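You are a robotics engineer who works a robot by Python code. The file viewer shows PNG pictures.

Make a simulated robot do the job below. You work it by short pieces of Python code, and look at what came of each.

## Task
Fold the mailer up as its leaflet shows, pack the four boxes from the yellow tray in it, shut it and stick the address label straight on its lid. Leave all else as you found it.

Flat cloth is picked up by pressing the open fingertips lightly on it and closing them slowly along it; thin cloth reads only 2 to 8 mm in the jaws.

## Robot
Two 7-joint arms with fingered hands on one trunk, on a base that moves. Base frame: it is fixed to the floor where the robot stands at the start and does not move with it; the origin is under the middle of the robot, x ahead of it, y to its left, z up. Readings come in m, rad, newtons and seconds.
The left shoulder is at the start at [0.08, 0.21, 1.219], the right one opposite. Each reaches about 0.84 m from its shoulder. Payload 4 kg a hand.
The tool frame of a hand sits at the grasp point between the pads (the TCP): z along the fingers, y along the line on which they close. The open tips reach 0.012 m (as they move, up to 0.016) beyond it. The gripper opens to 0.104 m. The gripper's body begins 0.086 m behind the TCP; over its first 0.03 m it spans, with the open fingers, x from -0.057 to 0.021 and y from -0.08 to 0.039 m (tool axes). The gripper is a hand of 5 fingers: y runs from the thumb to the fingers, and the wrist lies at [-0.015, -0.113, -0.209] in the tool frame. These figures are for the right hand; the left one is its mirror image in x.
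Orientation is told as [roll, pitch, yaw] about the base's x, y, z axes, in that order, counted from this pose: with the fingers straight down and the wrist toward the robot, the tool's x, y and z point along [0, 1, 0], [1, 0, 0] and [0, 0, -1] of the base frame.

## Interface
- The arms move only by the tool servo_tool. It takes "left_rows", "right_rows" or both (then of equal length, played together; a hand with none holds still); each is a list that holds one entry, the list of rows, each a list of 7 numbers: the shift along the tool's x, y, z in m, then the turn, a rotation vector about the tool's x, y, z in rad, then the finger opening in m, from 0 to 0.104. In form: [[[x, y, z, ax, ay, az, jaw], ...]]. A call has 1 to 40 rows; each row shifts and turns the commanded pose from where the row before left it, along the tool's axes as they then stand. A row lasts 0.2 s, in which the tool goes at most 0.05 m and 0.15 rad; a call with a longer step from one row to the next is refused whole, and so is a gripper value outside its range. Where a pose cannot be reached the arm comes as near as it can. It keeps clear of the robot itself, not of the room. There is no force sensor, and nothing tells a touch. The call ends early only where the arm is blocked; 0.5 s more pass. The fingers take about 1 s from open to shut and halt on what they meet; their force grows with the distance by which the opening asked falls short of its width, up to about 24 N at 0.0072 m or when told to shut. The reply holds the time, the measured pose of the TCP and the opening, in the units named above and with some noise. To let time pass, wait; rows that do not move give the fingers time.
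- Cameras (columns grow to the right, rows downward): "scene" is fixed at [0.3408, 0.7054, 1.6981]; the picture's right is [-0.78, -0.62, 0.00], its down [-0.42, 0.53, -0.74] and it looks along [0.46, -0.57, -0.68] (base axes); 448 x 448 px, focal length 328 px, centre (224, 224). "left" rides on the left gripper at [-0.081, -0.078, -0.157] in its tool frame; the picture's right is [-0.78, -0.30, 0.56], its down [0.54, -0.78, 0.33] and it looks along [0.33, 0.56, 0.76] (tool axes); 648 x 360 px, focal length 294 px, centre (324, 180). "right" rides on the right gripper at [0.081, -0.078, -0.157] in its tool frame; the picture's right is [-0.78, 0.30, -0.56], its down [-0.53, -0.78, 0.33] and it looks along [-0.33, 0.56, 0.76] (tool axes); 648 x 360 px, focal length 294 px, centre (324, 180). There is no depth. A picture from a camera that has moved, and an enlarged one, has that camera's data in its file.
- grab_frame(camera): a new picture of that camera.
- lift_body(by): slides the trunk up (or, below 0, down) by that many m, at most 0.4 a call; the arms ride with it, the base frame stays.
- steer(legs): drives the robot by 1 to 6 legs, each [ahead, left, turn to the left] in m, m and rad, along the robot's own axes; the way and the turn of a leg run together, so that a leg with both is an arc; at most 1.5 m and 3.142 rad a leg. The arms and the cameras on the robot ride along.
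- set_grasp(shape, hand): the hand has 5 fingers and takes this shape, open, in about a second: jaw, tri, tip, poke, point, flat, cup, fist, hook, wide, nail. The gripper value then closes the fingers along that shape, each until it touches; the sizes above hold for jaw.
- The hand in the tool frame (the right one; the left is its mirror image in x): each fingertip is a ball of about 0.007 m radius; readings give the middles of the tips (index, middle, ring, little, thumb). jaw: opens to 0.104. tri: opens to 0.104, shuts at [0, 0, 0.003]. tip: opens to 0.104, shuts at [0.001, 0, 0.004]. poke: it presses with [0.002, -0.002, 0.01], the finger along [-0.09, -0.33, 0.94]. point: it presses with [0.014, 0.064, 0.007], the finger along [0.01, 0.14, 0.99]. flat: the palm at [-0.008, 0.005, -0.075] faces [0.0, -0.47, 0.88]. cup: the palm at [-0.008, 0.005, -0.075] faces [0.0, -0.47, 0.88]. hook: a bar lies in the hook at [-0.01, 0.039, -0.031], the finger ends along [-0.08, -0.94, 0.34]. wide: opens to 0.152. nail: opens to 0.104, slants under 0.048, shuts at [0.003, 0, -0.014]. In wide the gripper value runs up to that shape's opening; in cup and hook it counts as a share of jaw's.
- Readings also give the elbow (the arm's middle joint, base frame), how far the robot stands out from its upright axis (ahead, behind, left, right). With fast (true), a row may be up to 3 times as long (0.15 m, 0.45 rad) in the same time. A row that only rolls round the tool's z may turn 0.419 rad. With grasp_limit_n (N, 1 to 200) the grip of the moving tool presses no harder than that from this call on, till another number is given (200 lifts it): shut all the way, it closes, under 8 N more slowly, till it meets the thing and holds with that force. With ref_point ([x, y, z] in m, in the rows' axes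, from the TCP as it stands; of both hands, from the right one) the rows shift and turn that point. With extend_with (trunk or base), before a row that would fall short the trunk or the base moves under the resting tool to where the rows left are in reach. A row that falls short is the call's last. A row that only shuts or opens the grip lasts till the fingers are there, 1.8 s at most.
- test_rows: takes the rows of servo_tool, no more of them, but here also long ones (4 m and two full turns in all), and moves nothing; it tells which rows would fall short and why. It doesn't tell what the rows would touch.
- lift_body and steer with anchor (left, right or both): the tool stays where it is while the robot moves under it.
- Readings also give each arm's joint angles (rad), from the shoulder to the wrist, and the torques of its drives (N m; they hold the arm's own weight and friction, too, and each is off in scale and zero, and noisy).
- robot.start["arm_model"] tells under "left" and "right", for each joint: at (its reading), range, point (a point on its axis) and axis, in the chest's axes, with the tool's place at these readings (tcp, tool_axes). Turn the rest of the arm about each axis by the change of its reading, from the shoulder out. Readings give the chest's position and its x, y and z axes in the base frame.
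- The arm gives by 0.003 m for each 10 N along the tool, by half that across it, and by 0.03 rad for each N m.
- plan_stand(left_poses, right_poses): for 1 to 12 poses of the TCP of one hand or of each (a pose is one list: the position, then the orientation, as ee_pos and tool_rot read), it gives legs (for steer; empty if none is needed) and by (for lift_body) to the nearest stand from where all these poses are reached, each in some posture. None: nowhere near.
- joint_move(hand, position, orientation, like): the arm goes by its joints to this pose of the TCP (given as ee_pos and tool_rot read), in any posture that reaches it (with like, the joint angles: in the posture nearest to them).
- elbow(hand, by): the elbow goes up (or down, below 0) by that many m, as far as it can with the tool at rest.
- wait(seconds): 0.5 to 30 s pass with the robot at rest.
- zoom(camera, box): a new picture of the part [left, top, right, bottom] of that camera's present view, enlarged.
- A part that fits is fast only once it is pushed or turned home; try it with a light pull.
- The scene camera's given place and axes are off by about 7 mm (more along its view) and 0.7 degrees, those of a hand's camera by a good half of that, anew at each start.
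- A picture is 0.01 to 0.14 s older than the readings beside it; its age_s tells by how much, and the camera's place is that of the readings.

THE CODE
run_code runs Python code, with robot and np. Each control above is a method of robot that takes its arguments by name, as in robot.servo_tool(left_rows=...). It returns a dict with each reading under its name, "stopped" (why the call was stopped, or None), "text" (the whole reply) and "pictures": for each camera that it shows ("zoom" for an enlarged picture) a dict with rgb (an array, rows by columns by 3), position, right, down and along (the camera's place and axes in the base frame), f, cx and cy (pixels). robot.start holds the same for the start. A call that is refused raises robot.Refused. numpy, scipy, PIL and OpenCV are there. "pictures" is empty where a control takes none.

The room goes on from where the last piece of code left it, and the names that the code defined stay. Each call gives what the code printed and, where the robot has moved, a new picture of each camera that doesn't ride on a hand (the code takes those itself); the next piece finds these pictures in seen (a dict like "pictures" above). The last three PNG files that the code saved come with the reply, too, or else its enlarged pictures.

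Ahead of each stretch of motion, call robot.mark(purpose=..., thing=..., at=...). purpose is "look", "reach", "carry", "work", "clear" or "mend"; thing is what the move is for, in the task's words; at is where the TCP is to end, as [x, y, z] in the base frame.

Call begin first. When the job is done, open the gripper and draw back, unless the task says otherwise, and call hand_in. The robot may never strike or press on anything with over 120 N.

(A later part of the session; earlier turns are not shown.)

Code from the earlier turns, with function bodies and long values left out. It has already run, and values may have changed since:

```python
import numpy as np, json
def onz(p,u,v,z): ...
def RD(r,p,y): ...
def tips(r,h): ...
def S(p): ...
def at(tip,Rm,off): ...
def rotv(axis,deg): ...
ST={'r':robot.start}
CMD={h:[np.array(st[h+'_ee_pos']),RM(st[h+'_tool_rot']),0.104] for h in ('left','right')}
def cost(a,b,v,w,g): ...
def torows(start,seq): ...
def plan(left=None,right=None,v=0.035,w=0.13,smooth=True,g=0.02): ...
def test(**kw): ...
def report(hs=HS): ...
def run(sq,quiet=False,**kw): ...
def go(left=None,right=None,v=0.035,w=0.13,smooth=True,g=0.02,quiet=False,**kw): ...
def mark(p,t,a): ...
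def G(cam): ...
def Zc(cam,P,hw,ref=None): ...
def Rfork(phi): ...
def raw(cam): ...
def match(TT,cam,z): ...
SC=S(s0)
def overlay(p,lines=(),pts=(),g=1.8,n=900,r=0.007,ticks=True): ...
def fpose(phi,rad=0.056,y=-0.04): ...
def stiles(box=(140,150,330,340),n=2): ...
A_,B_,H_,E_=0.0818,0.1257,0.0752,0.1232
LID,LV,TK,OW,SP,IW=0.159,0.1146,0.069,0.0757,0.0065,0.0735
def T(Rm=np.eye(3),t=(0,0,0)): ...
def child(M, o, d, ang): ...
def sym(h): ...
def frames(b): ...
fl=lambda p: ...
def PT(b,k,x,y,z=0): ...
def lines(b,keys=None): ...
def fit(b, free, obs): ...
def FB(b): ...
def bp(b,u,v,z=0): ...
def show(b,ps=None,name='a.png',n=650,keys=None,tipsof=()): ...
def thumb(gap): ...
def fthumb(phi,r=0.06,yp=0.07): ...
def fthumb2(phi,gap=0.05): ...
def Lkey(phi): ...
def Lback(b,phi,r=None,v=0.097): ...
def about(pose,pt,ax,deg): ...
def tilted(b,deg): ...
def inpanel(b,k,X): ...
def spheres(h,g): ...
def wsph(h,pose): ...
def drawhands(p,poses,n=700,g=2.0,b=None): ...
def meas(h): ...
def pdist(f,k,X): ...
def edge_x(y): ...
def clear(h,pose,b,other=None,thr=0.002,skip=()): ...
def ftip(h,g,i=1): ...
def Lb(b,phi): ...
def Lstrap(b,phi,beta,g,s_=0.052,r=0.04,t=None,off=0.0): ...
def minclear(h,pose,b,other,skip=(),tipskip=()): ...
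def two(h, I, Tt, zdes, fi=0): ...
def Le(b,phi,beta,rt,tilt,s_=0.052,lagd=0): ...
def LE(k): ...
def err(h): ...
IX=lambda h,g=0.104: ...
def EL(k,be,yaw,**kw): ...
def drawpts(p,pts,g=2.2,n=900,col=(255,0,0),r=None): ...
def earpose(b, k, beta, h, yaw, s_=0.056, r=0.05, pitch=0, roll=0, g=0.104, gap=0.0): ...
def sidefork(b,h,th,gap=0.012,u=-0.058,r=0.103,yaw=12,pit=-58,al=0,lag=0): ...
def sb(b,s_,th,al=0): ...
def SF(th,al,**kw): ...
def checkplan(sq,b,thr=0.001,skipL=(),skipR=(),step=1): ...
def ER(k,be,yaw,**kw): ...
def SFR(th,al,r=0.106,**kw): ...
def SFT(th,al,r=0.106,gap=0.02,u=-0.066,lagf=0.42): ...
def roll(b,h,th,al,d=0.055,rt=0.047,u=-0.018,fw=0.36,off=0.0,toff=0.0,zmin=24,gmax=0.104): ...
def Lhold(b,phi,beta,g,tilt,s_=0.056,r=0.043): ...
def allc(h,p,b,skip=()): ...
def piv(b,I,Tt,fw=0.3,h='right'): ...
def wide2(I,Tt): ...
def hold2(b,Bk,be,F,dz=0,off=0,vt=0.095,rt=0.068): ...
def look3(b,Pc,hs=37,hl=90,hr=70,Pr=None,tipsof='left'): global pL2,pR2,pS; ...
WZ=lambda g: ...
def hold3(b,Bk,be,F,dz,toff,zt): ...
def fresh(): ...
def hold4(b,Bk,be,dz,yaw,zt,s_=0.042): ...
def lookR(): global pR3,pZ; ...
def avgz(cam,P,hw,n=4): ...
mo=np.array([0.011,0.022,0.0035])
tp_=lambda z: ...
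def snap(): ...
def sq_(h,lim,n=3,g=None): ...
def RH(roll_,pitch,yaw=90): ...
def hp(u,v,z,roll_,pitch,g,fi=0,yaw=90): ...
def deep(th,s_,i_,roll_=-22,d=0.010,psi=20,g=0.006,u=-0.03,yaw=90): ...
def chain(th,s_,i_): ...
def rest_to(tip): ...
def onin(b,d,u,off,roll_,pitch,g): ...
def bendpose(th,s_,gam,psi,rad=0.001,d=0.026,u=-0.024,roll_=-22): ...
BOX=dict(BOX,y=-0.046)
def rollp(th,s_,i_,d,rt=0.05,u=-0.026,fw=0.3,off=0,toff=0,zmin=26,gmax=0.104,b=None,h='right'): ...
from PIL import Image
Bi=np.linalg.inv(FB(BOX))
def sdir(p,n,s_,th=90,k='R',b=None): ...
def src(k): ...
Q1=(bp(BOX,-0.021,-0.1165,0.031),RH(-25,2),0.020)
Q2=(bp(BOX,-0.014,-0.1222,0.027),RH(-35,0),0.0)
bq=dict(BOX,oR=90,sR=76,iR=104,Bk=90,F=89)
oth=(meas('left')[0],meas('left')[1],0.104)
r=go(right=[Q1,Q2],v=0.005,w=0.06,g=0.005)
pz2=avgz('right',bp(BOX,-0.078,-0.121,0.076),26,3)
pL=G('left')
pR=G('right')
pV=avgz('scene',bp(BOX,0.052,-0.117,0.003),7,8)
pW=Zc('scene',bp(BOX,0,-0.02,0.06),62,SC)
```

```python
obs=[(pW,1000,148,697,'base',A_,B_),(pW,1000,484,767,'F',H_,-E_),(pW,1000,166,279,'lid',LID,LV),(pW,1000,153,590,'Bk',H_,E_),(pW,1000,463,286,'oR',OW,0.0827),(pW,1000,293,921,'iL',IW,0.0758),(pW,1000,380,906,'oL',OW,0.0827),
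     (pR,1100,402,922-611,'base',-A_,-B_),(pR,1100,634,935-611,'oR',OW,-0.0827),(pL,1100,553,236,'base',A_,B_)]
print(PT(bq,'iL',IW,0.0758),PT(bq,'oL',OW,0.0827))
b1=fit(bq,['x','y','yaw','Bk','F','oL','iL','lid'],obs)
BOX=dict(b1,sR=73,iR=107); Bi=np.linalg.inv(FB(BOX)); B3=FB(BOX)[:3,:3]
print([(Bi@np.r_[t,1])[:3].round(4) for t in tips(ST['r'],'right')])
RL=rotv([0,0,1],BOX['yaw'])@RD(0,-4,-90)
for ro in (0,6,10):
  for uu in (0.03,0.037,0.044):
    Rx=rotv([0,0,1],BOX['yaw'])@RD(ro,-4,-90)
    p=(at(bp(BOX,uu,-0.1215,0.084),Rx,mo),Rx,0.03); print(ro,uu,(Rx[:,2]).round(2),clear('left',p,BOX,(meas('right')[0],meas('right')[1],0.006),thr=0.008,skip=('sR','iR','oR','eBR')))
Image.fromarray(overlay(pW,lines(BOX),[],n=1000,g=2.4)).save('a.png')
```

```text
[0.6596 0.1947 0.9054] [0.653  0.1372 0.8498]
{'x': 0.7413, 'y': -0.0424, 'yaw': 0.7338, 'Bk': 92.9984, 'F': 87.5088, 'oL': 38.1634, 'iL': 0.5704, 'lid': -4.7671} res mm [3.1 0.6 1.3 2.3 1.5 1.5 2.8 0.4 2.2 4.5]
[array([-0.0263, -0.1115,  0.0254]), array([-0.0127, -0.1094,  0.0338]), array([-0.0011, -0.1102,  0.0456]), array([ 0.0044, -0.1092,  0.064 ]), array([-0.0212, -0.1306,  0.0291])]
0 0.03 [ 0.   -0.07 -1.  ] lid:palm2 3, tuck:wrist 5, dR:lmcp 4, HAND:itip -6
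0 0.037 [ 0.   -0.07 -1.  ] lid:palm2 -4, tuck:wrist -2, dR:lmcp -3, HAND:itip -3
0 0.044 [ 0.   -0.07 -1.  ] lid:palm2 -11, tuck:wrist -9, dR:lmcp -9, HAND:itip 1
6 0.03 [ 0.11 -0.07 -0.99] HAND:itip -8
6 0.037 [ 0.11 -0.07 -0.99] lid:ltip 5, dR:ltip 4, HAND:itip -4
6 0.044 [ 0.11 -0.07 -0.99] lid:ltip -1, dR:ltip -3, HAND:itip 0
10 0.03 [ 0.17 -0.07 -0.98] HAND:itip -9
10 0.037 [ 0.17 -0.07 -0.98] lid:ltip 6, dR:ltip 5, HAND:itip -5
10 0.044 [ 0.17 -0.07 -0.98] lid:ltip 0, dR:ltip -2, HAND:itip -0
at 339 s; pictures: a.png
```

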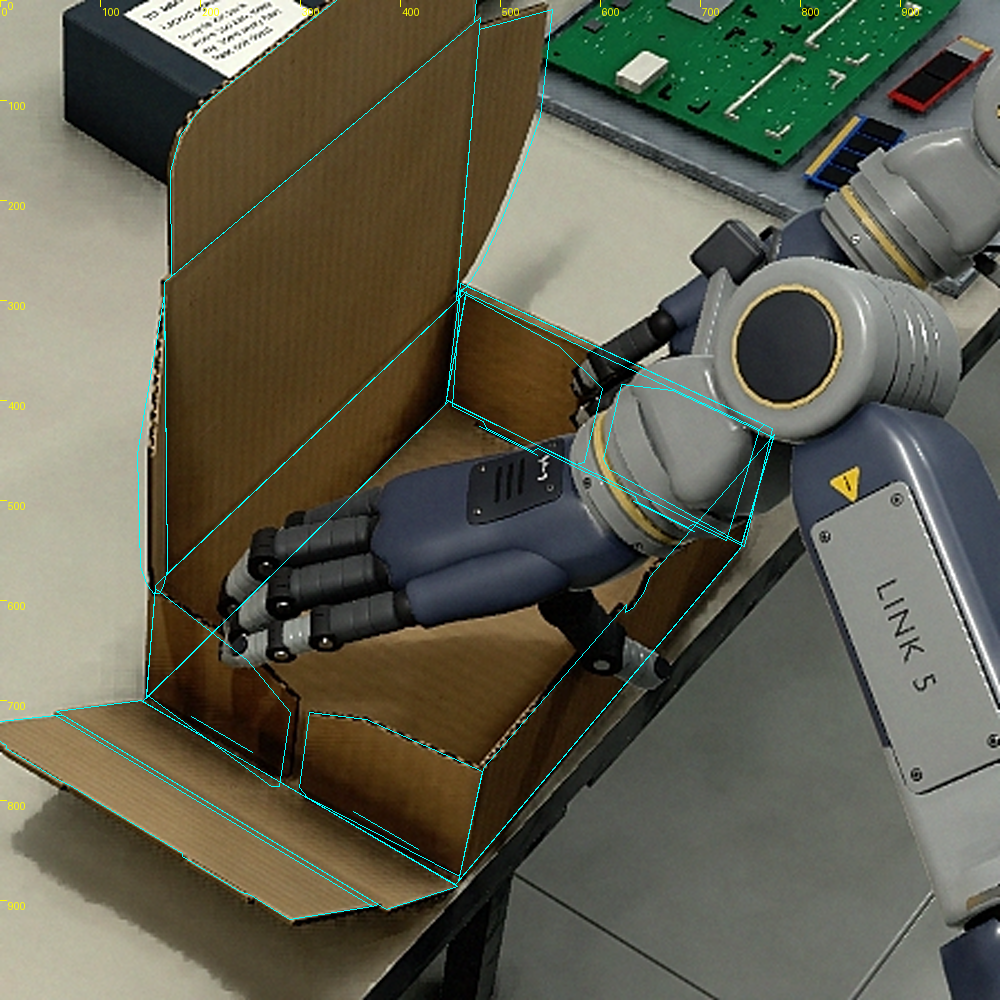

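```python
BOX.update(Bk=90.5,lid=-1.8,F=88.5,oL=38,iL=1)
RL=rotv([0,0,1],BOX['yaw'])@RD(4,-4,-90)
tp_=lambda z,v=-0.1182:(at(bp(BOX,0.036,v,z),RL,mo),RL,0.03)
Wm=(bp(BOX,-0.025,0.05,0.128),rotv([0,0,1],BOX['yaw'])@RD(0,-4,-10),0.09)
Wl=(bp(BOX,0.012,-0.05,0.122),RL,0.035)
sq=plan(left=[(CMD['left'][0]+np.array([0,0,0.028]),CMD['left'][1],0.152),Wm,Wl,tp_(0.102),tp_(0.0905)],v=0.03,w=0.14,g=0.018)
bad=checkplan({'left':[(p,r_,min(g_,0.104)) for p,r_,g_ in sq['left']]},BOX,thr=0.002)
print(robot.test_rows(left_rows=[torows(CMD['left'],sq['left'])])['text'])
```

```text
20 rows 0 l F:ttip -7 | 1 l F:ttip 0 | 19 l HAND:itip 1
every row is in reach
left fingertips at the last pose, as now bent (base frame): [[0.761, -0.219, 0.913], [0.778, -0.22, 0.914], [0.795, -0.218, 0.918], [0.811, -0.212, 0.939], [0.764, -0.052, 0.903]]
at 339 s; pictures: scene
```

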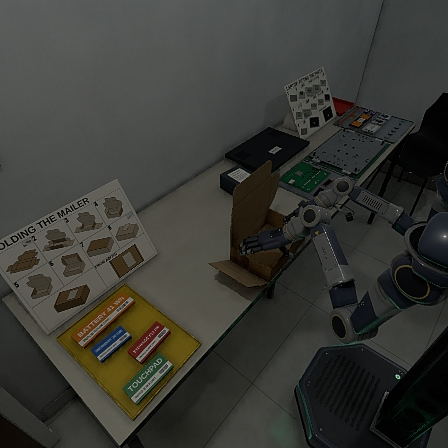

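```python
mark('reach','mailer: ridge of the right double wall',tp_(0.0905)[0])
r=run(sq); report(['right'])
print([(Bi@np.r_[t,1])[:3].round(4) for t in tips(r,'left')]); print([(Bi@np.r_[t,1])[:3].round(4) for t in tips(r,'right')])
bq=dict(BOX)
qa=avgz('left',bp(BOX,0.02,-0.121,0.08),45,2); qb=avgz('left',bp(BOX,0.040,-0.119,0.002),30,4)
Image.fromarray(np.vstack([overlay(qa,lines(bq,['oR','sR','iR']),tips(r,'left'),n=1100,g=1.0),overlay(qb,[],[],n=1100,g=1.0)])).save('a.png')
```

```text
left P [ 0.767  -0.1367  0.8933] err mm [-0.3  1.5  0.6] rot err deg [-0.1  0.3 -0.2] gap 0.0299 q [-0.21  0.86 -0.31  0.96  0.84 -1.4  -1.09] tq [ 1.4 13.5  1.1  6.4  0.6  0.4 -0. ]
right P [ 0.7209 -0.1636  0.8301] err mm [-2.2  4.7  2.1] rot err deg [-0.2 -0.2  0.4] gap 0.0148 q [ 0.89  0.25 -0.97  1.66  0.84 -1.21 -1.73] tq [ 1.2  5.3  0.9  2.8 -0.1  0.6  0.1]
[array([ 0.0181, -0.1173,  0.09  ]), array([ 0.0347, -0.1174,  0.0907]), array([ 0.0519, -0.1178,  0.0955]), array([ 0.0673, -0.1189,  0.1092]), array([ 0.0251, -0.0733,  0.0875])]
[array([-0.0255, -0.1115,  0.0236]), array([-0.0136, -0.1099,  0.0327]), array([-0.0001, -0.1096,  0.0451]), array([ 0.0055, -0.1094,  0.0632]), array([-0.0207, -0.1304,  0.0292])]
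at 344 s; pictures: scene, a.png
```

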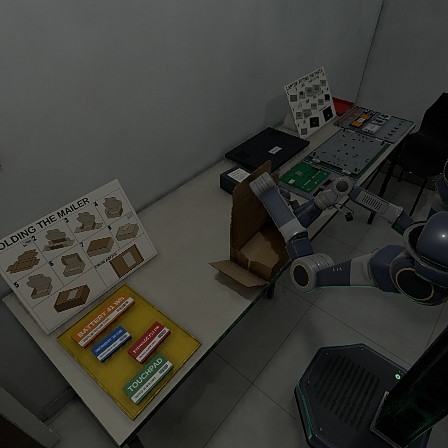

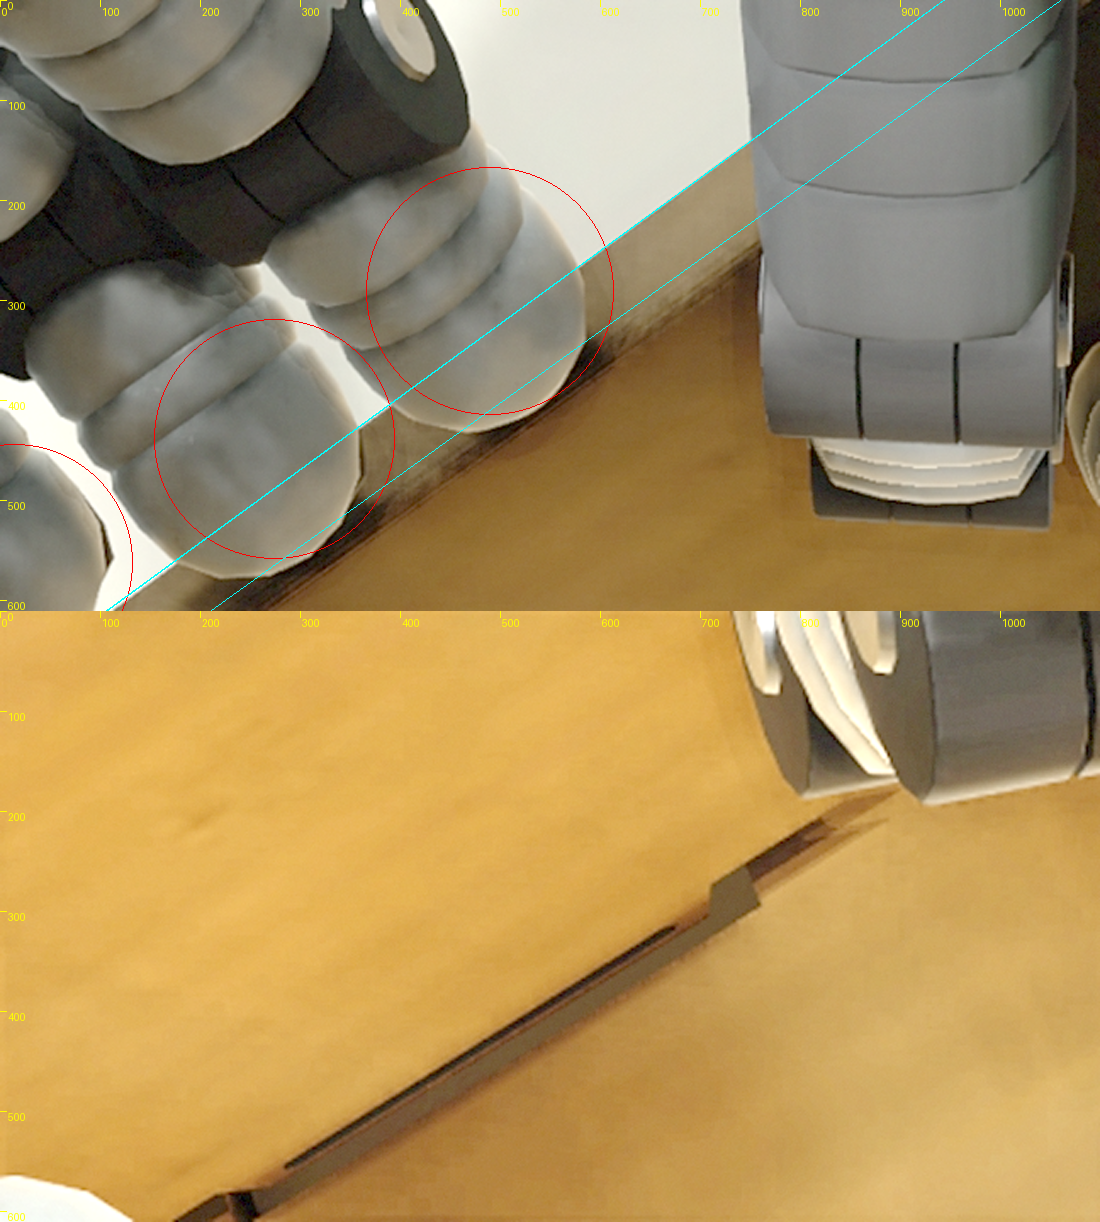

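```python
mark('work','mailer: tabs of the right inner wall into their slots',tp_(0.071)[0])
sq_('right',5,2)
r=go(left=[tp_(0.071,-0.1185)],v=0.003); report(['right'])
print([(Bi@np.r_[t,1])[:3].round(4) for t in tips(r,'left')]); print([(Bi@np.r_[t,1])[:3].round(4) for t in tips(r,'right')])
def snap2():
    global pz2
    qa=avgz('left',bp(BOX,0.02,-0.121,0.08),45,2); qb=avgz('left',bp(BOX,0.040,-0.119,0.002),30,3)
    pz2=avgz('right',bp(BOX,-0.078,-0.121,0.076),26,2)
    for s_ in (70,80,90,100): print(s_,sdir(pz2,1200,s_))
    Image.fromarray(np.vstack([overlay(qa,lines(bq,['oR','sR','iR']),tips(ST['r'],'left'),n=1100,g=1.0),overlay(qb,[],[],n=1100,g=1.0)])).save('a.png')
    Image.fromarray(overlay(pz2,[],[],g=1.0,n=1200)).save('b.png')
snap2()
```

```text
5 [0.0066, 0.0099, 0.0032] [0.0004, -0.0103, 0.0018] 0.0141 left err [ 0.0011  0.0006 -0.0007] [np.float64(0.0887), np.float64(0.0894)]
left P [ 0.7669 -0.1386  0.8763] err mm [-0.4 -0.1  3.1] rot err deg [-0.5 -0.3 -0.2] gap 0.0297 q [-0.21  0.84 -0.31  0.95  0.84 -1.35 -1.13] tq [ 0.1 10.5 -0.2  4.1  0.1  0.2 -0.1]
right P [ 0.7209 -0.1682  0.8284] err mm [-2.2  0.1  0.4] rot err deg [-0.2 -0.4  0.2] gap 0.0098 q [ 0.89  0.25 -0.96  1.65  0.84 -1.2  -1.74] tq [-1.   3.9 -0.3  4.2  0.8  0.6  0.1]
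[array([ 0.0188, -0.1216,  0.0719]), array([ 0.0347, -0.1193,  0.0739]), array([ 0.0517, -0.1197,  0.079 ]), array([ 0.067 , -0.1206,  0.0928]), array([ 0.0245, -0.0736,  0.0712])]
[array([-0.0248, -0.1153,  0.0218]), array([-0.0107, -0.1137,  0.0318]), array([ 0.0011, -0.1135,  0.0431]), array([ 0.0052, -0.1148,  0.0613]), array([-0.0204, -0.1376,  0.0247])]
70 (array([ 180., -256.]), np.float64(-54.9))
80 (array([ 124., -271.]), np.float64(-65.4))
90 (array([  65., -277.]), np.float64(-76.8))
100 (array([   4., -275.]), np.float64(-89.2))
at 347 s; pictures: scene, a.png, b.png
```

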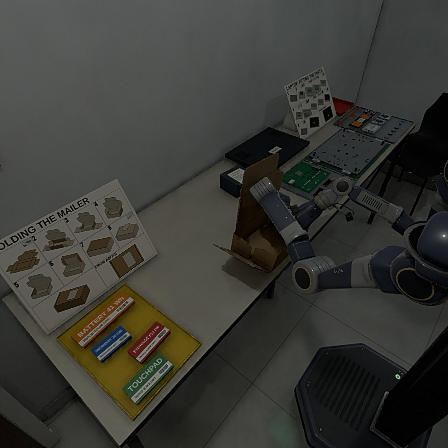

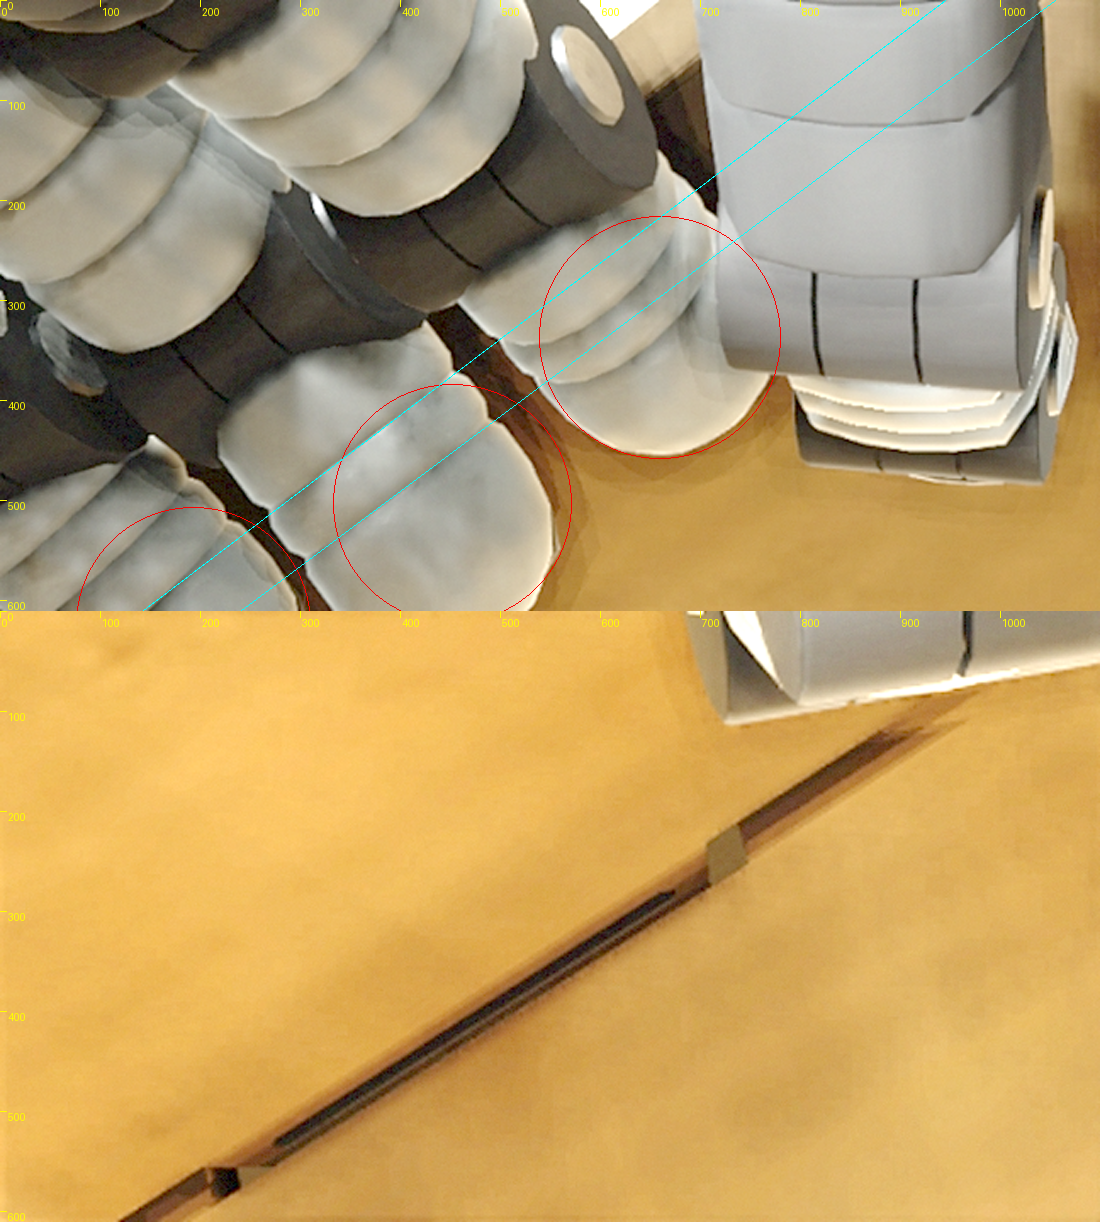

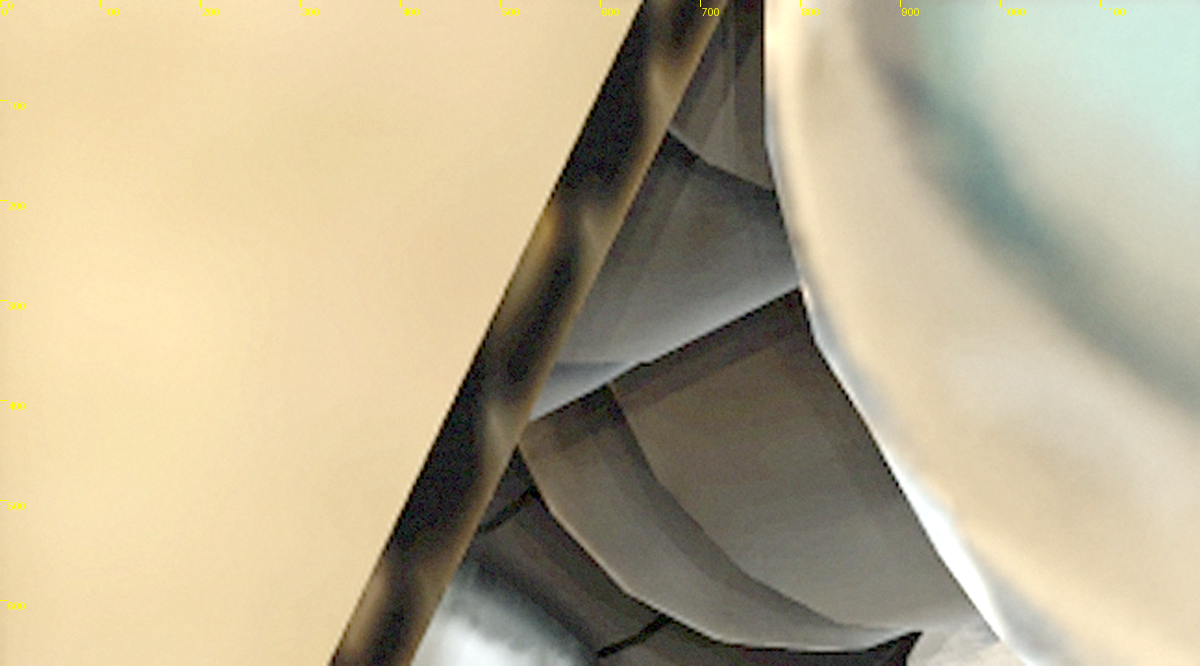

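```python
pW0=Zc('scene',bp(BOX,0,-0.02,0.06),62,SC)
mark('mend','mailer: ridge of the right double wall',tp_(0.091,-0.121)[0])
r=go(left=[tp_(0.083,-0.1175),tp_(0.0915,-0.121)],v=0.005); report(['right'])
print([(Bi@np.r_[t,1])[:3].round(4) for t in tips(r,'left')]); print([(Bi@np.r_[t,1])[:3].round(4) for t in tips(r,'right')])
snap2()
pW=Zc('scene',bp(BOX,0,-0.02,0.06),62,SC)
Image.fromarray(np.hstack([overlay(pW0,lines(BOX),[],n=900,g=2.4),overlay(pW,lines(BOX),[],n=900,g=2.4)])).save('c.png')
```

```text
left P [ 0.7673 -0.1398  0.8938] err mm [-0.1  1.2  0.1] rot err deg [ 0.1 -0.1  0. ] gap 0.0304 q [-0.21  0.86 -0.31  0.97  0.84 -1.4  -1.09] tq [ 1.1 13.9  1.   5.9  0.6  0.5 -0.1]
right P [ 0.7221 -0.1673  0.8274] err mm [-1.   1.  -0.6] rot err deg [-0.1 -0.4  0.3] gap 0.009 q [ 0.89  0.25 -0.96  1.66  0.84 -1.2  -1.74] tq [-0.   4.3  0.2  4.   0.5  0.6  0.1]
[array([ 0.0189, -0.1196,  0.0895]), array([ 0.0351, -0.1205,  0.0912]), array([ 0.0522, -0.1208,  0.0961]), array([ 0.0676, -0.1219,  0.1099]), array([ 0.0248, -0.0748,  0.0889])]
[array([-0.0236, -0.1144,  0.0208]), array([-0.0101, -0.1142,  0.0302]), array([ 0.0023, -0.1126,  0.0421]), array([ 0.0064, -0.1139,  0.0603]), array([-0.0187, -0.1357,  0.0238])]
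70 (array([ 180., -259.]), np.float64(-55.2))
80 (array([ 123., -273.]), np.float64(-65.7))
90 (array([  63., -279.]), np.float64(-77.2))
100 (array([   2., -278.]), np.float64(-89.6))
at 349 s; pictures: scene, a.png, b.png, c.png
```

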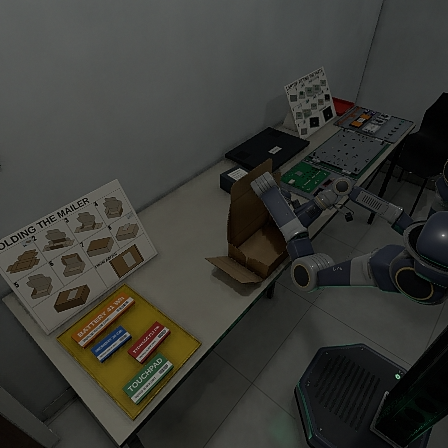

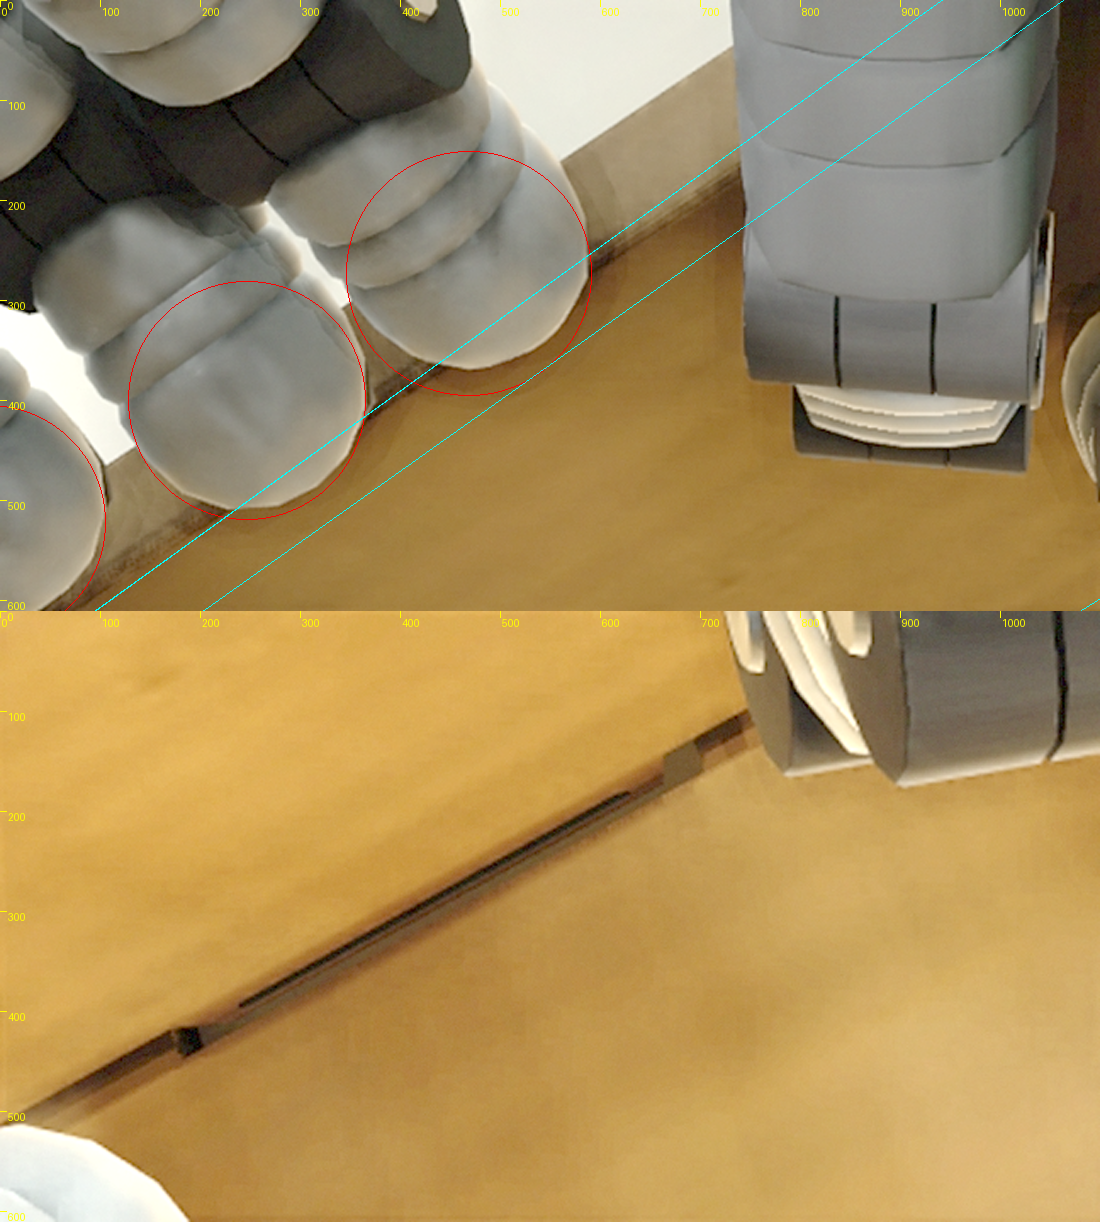

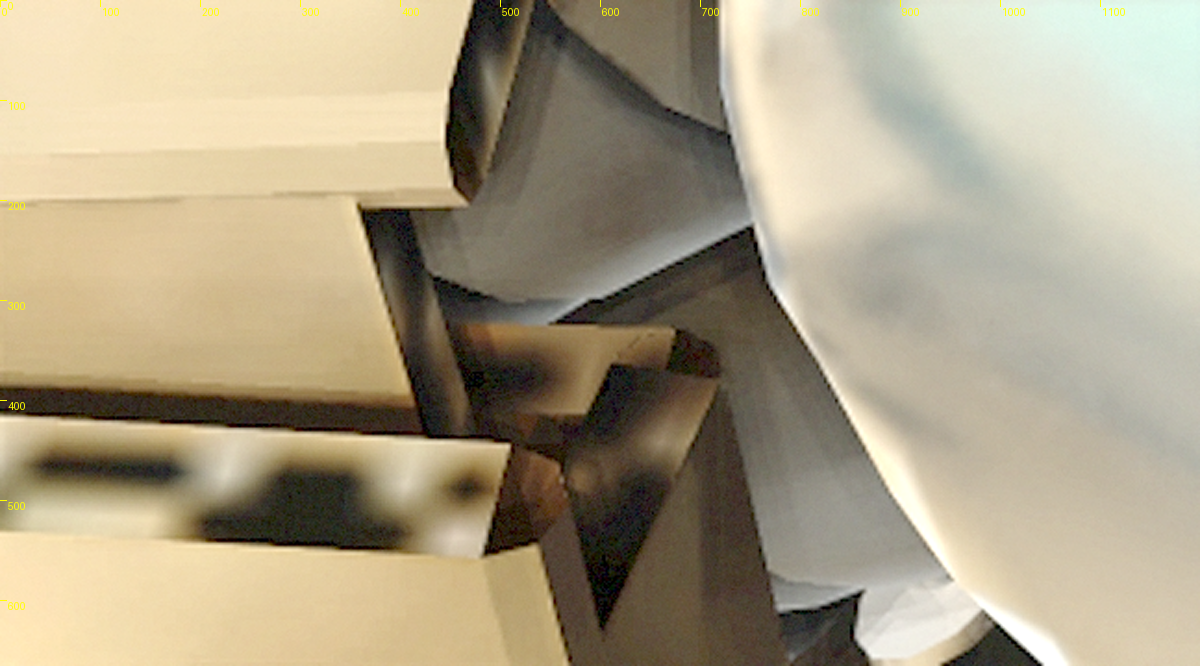

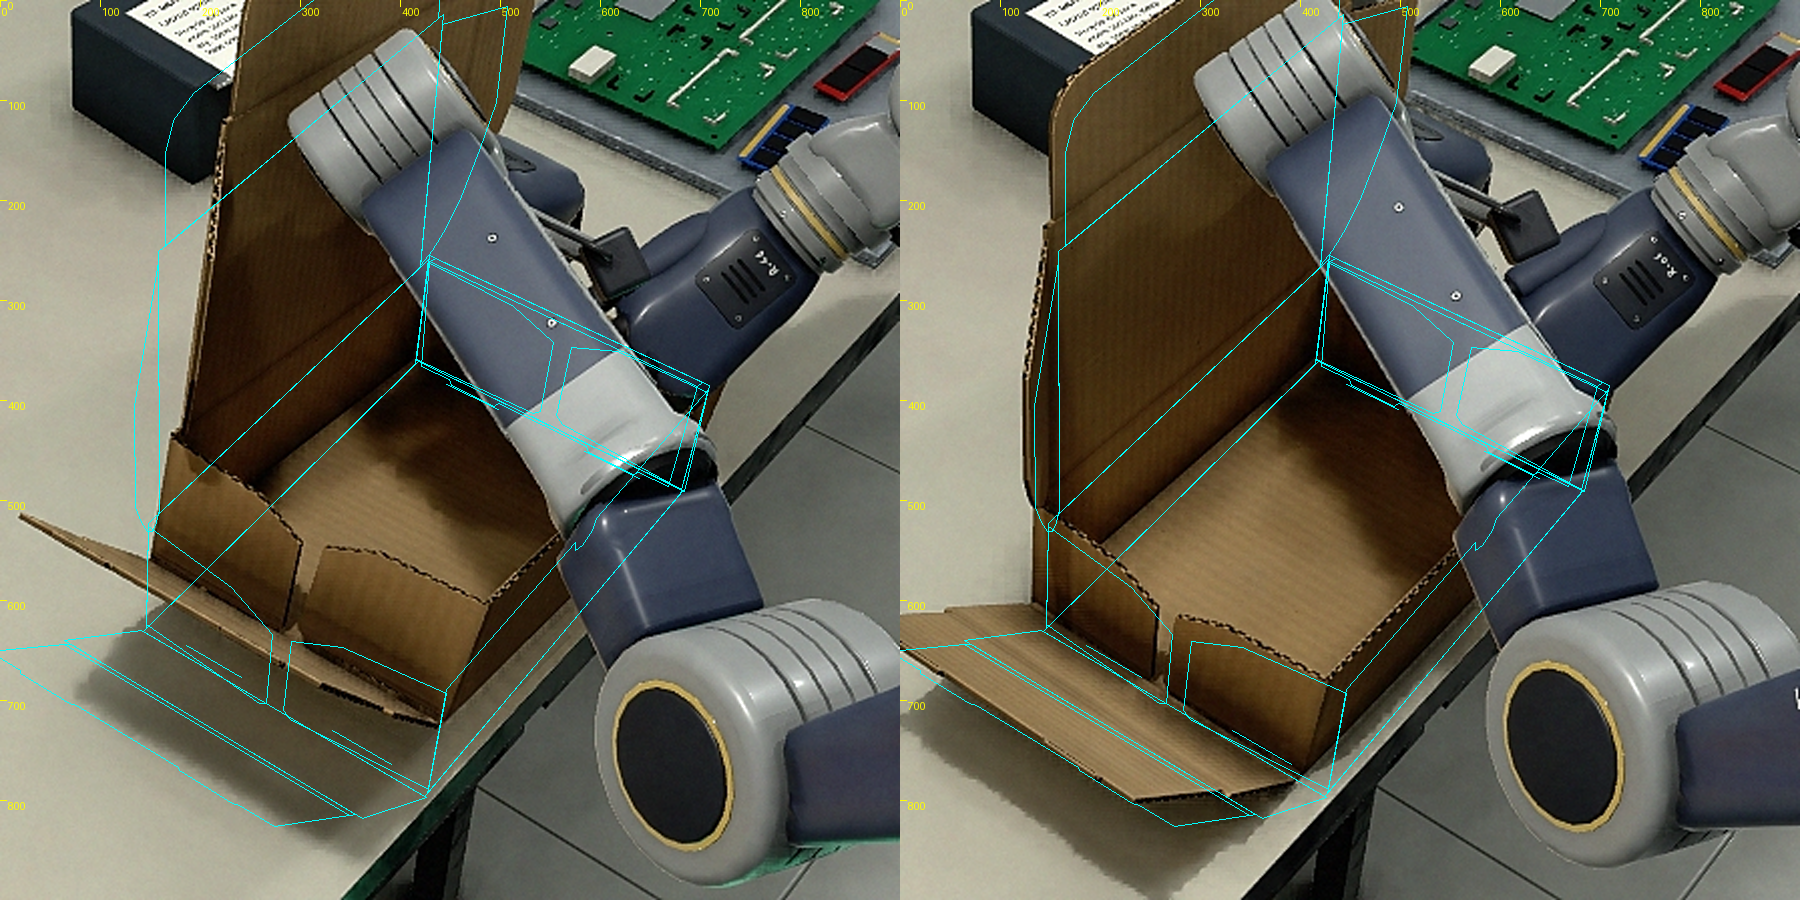

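```python
pL=G('left'); pR=G('right'); pW=Zc('scene',bp(BOX,0,-0.0,0.06),62,SC)
b0=dict(BOX,yaw=-2.8,x=0.7475,y=-0.0475,F=83,Bk=85,sR=80,iR=100)
Image.fromarray(overlay(pW,lines(b0),[],n=1000,g=2.4)).save('a.png')
Image.fromarray(np.vstack([overlay(pL,lines(b0),tips(ST['r'],'left'),n=1100,g=1.8),overlay(pR,lines(b0),tips(ST['r'],'right'),n=1100,g=1.8)])).save('c.png')
```

```text
at 349 s; pictures: a.png, c.png
```

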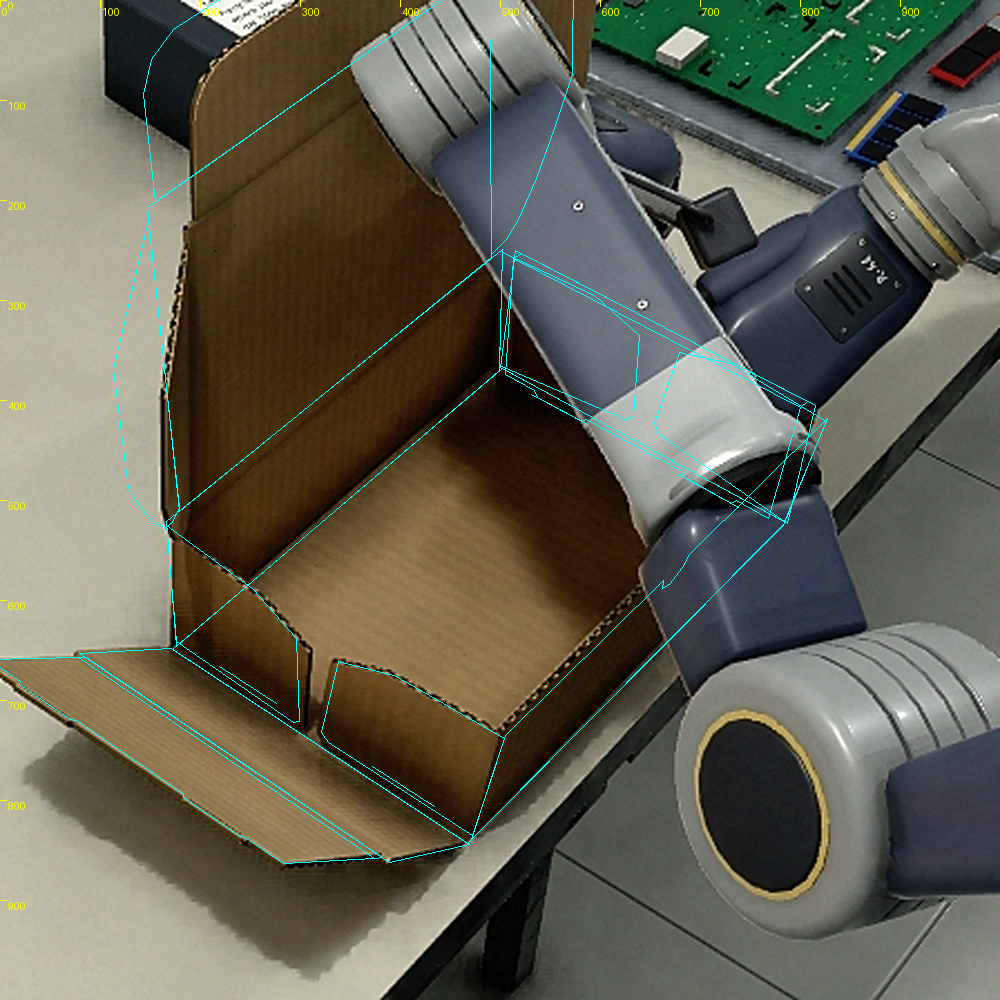

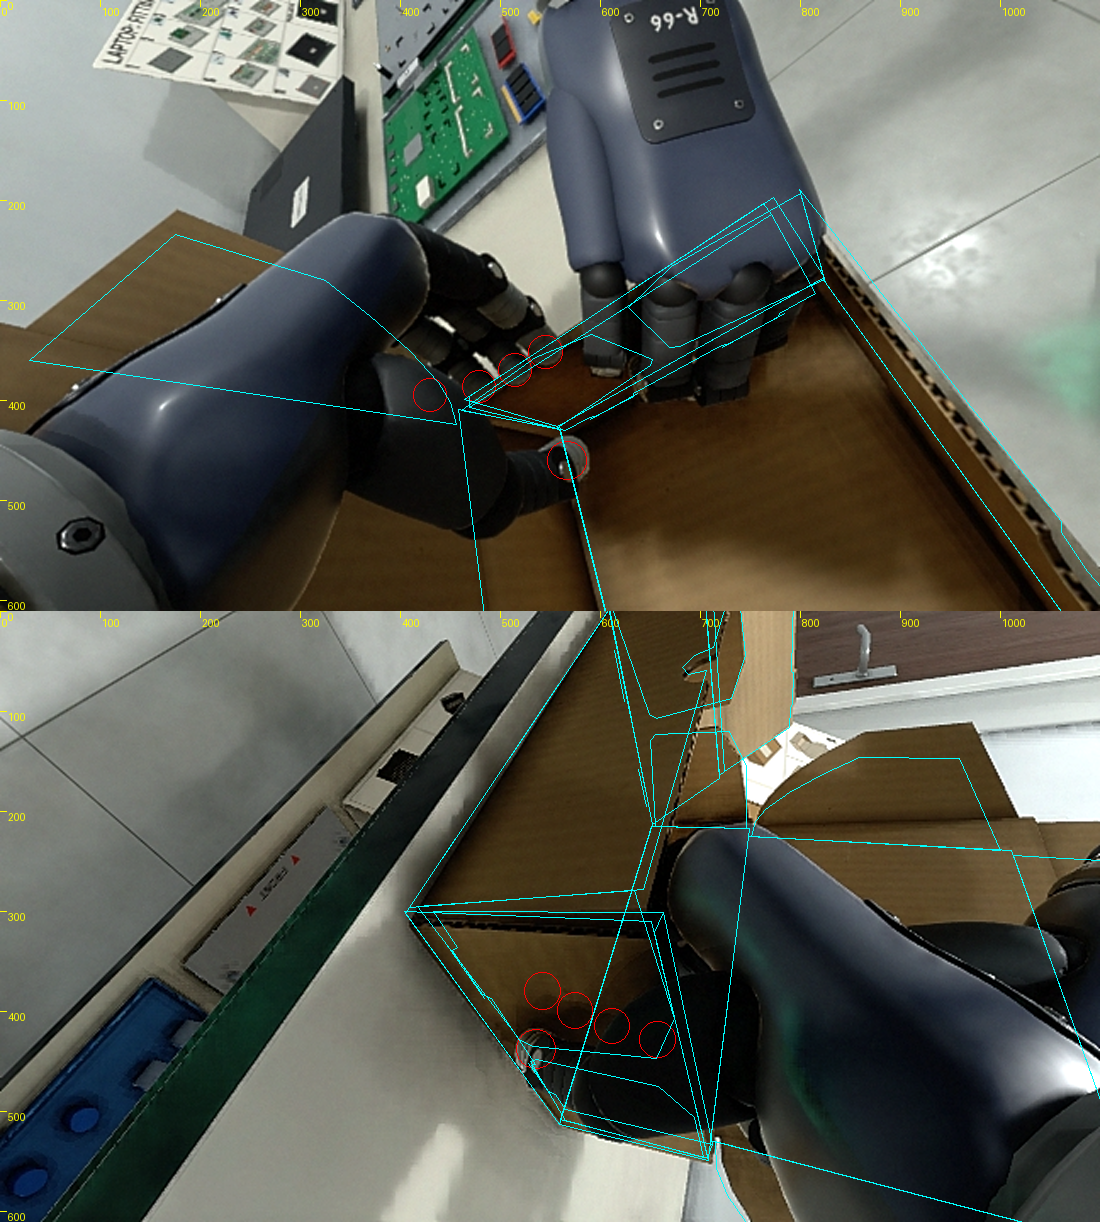

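```python
obs=[(pW,1000,174,647,'base',A_,B_),(pW,1000,502,733,'F',H_,-E_),(pW,1000,186,226,'lid',LID,LV),(pW,1000,170,533,'Bk',H_,E_),(pW,1000,284,865,'iL',IW,0.0758),(pW,1000,388,861,'oL',OW,0.0827),(pW,1000,470,843,'base',-A_,B_),
     (pR,1100,409,919-611,'base',-A_,-B_),(pR,1100,640,935-611,'oR',OW,-0.0827),(pL,1100,562,433,'base',A_,-B_+0.004)]
b1=fit(b0,['x','y','yaw','Bk','F','oL','lid','oR'],obs)
BOX=dict(b1); Bi=np.linalg.inv(FB(BOX)); B3=FB(BOX)[:3,:3]; bq=dict(BOX)
print([(Bi@np.r_[t,1])[:3].round(4) for t in tips(ST['r'],'right')]); print([(Bi@np.r_[t,1])[:3].round(4) for t in tips(ST['r'],'left')])
qa=avgz('left',bp(BOX,0.012,-0.121,0.08),45,3)
Image.fromarray(np.vstack([overlay(qa,lines(bq,['oR','sR','iR']),tips(ST['r'],'left'),n=1100,g=1.0),overlay(qa,[],[],n=1100,g=1.0)])).save('a.png')
print((Bi@np.r_[qa['position'],1]).round(3))
```

```text
{'x': 0.7478, 'y': -0.0472, 'yaw': -2.6398, 'Bk': 88.3125, 'F': 84.4813, 'oL': 37.9619, 'lid': 0.6174, 'oR': 86.6339} res mm [1.6 0.1 0.5 2.9 0.1 1.  0.8 1.4 1.9 1.2]
[array([-0.0235, -0.1111,  0.0208]), array([-0.01  , -0.11  ,  0.0302]), array([ 0.0022, -0.1077,  0.0421]), array([ 0.0065, -0.1088,  0.0603]), array([-0.0174, -0.1321,  0.0238])]
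[array([ 0.0192, -0.1137,  0.0895]), array([ 0.0355, -0.1137,  0.0912]), array([ 0.0525, -0.113 ,  0.0961]), array([ 0.0679, -0.1132,  0.1099]), array([ 0.0225, -0.0687,  0.0889])]
[-0.078 -0.008  0.239  1.   ]
at 349 s; pictures: a.png
```

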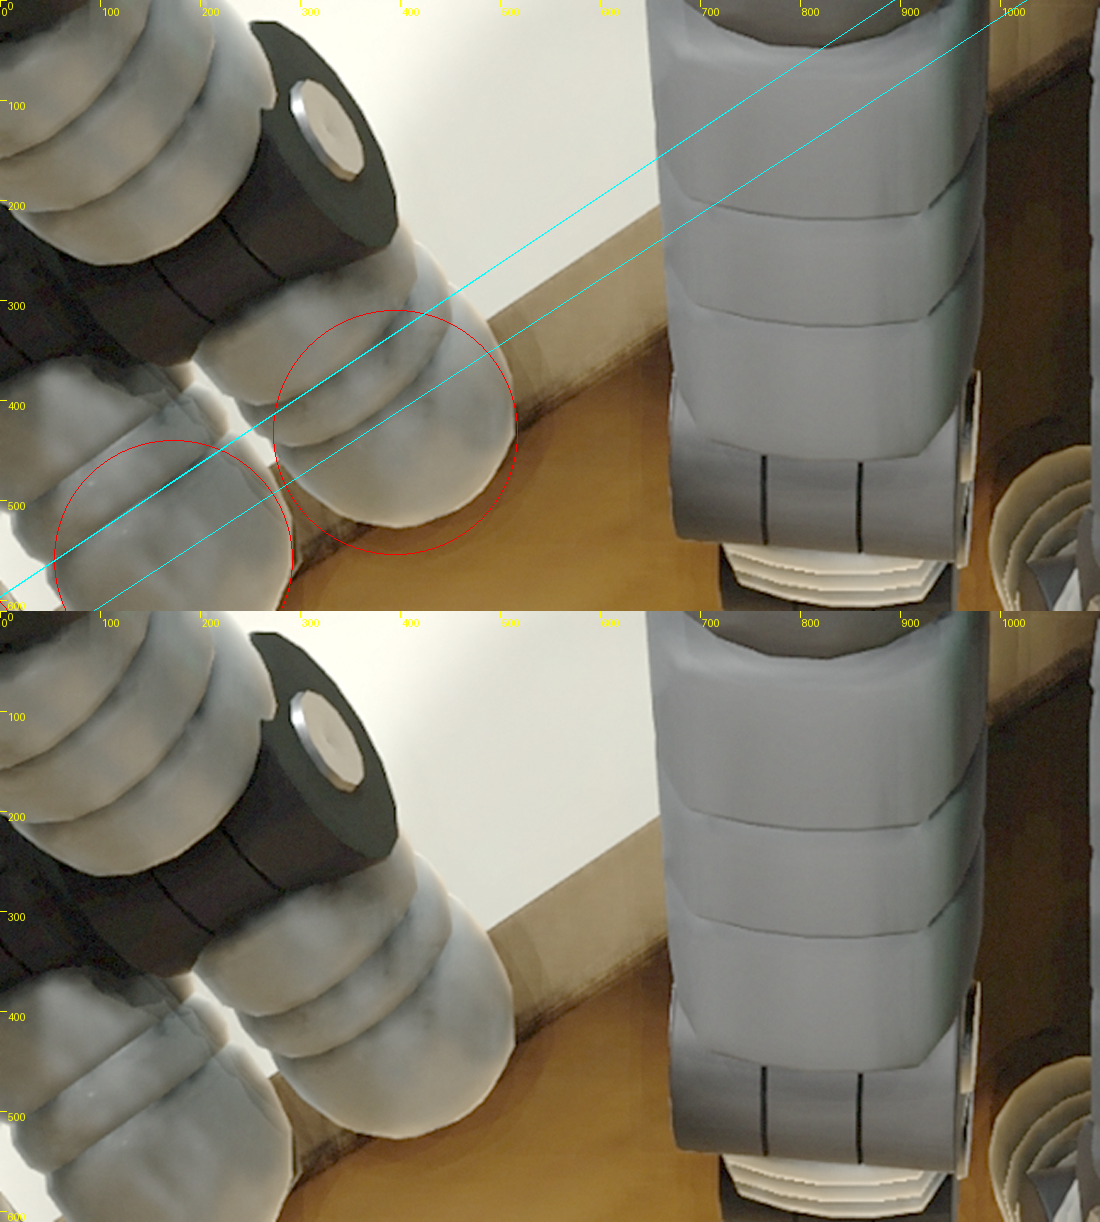

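```python
s_=qa['rgb'].shape[1]/1100
for (u,v,z) in ((490,318,0.077),(660,205,0.077),(275,463,0.077),(520,412,0.078),(665,318,0.078),(300,555,0.078),(1000,98,0.078)):
    print((Bi@np.r_[onz(qa,u*s_,v*s_,0.801+z),1])[:3].round(4))
```

```text
[ 0.0185 -0.126   0.077 ]
[ 0.0049 -0.126   0.077 ]
[ 0.0368 -0.1257  0.077 ]
[ 0.0177 -0.1182  0.078 ]
[ 0.0064 -0.1182  0.078 ]
[ 0.0358 -0.1181  0.078 ]
[-0.018  -0.1185  0.078 ]
at 349 s; pictures: none, as the robot has not moved
```

```python
BOX.update(oR=89.5); bq=dict(BOX)
RL=rotv([0,0,1],BOX['yaw'])@RD(2.5,-4,-90)
tp_=lambda z,v=-0.1213:(at(bp(BOX,0.036,v,z),RL,mo),RL,0.03)
mark('work','mailer: tabs of the right inner wall into their slots',tp_(0.080)[0])
r=go(left=[tp_(0.0895),tp_(0.085),tp_(0.0795)],v=0.004); report(['right'])
print([(Bi@np.r_[t,1])[:3].round(4) for t in tips(r,'left')]); print([(Bi@np.r_[t,1])[:3].round(4) for t in tips(r,'right')])
snap2()
```

```text
left P [ 0.7676 -0.1496  0.8871] err mm [-0.4 -2.2  5.1] rot err deg [-0.7 -0.2 -0.5] gap 0.0307 q [-0.24  0.91 -0.3   0.86  0.89 -1.4  -1.18] tq [ 1.8 11.   0.   3.2 -0.6  0.2 -0.2]
right P [ 0.7212 -0.1672  0.828 ] err mm [-1.9  1.1 -0. ] rot err deg [-0.1 -0.4  0.3] gap 0.0069 q [ 0.89  0.25 -0.96  1.65  0.84 -1.2  -1.74] tq [0.4 4.8 0.2 4.2 0.5 0.6 0. ]
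[array([ 0.0183, -0.1232,  0.0833]), array([ 0.0354, -0.1227,  0.085 ]), array([ 0.0518, -0.1247,  0.0891]), array([ 0.0675, -0.1258,  0.1025]), array([ 0.0248, -0.0785,  0.0819])]
[array([-0.024 , -0.1105,  0.0201]), array([-0.0106, -0.1095,  0.0305]), array([ 0.0013, -0.1077,  0.0427]), array([ 0.0056, -0.1087,  0.0609]), array([-0.0183, -0.132 ,  0.0244])]
70 (array([ 183., -246.]), np.float64(-53.4))
80 (array([ 127., -260.]), np.float64(-64.1))
90 (array([  67., -267.]), np.float64(-75.9))
100 (array([   6., -265.]), np.float64(-88.8))
at 351 s; pictures: scene, a.png, b.png
```

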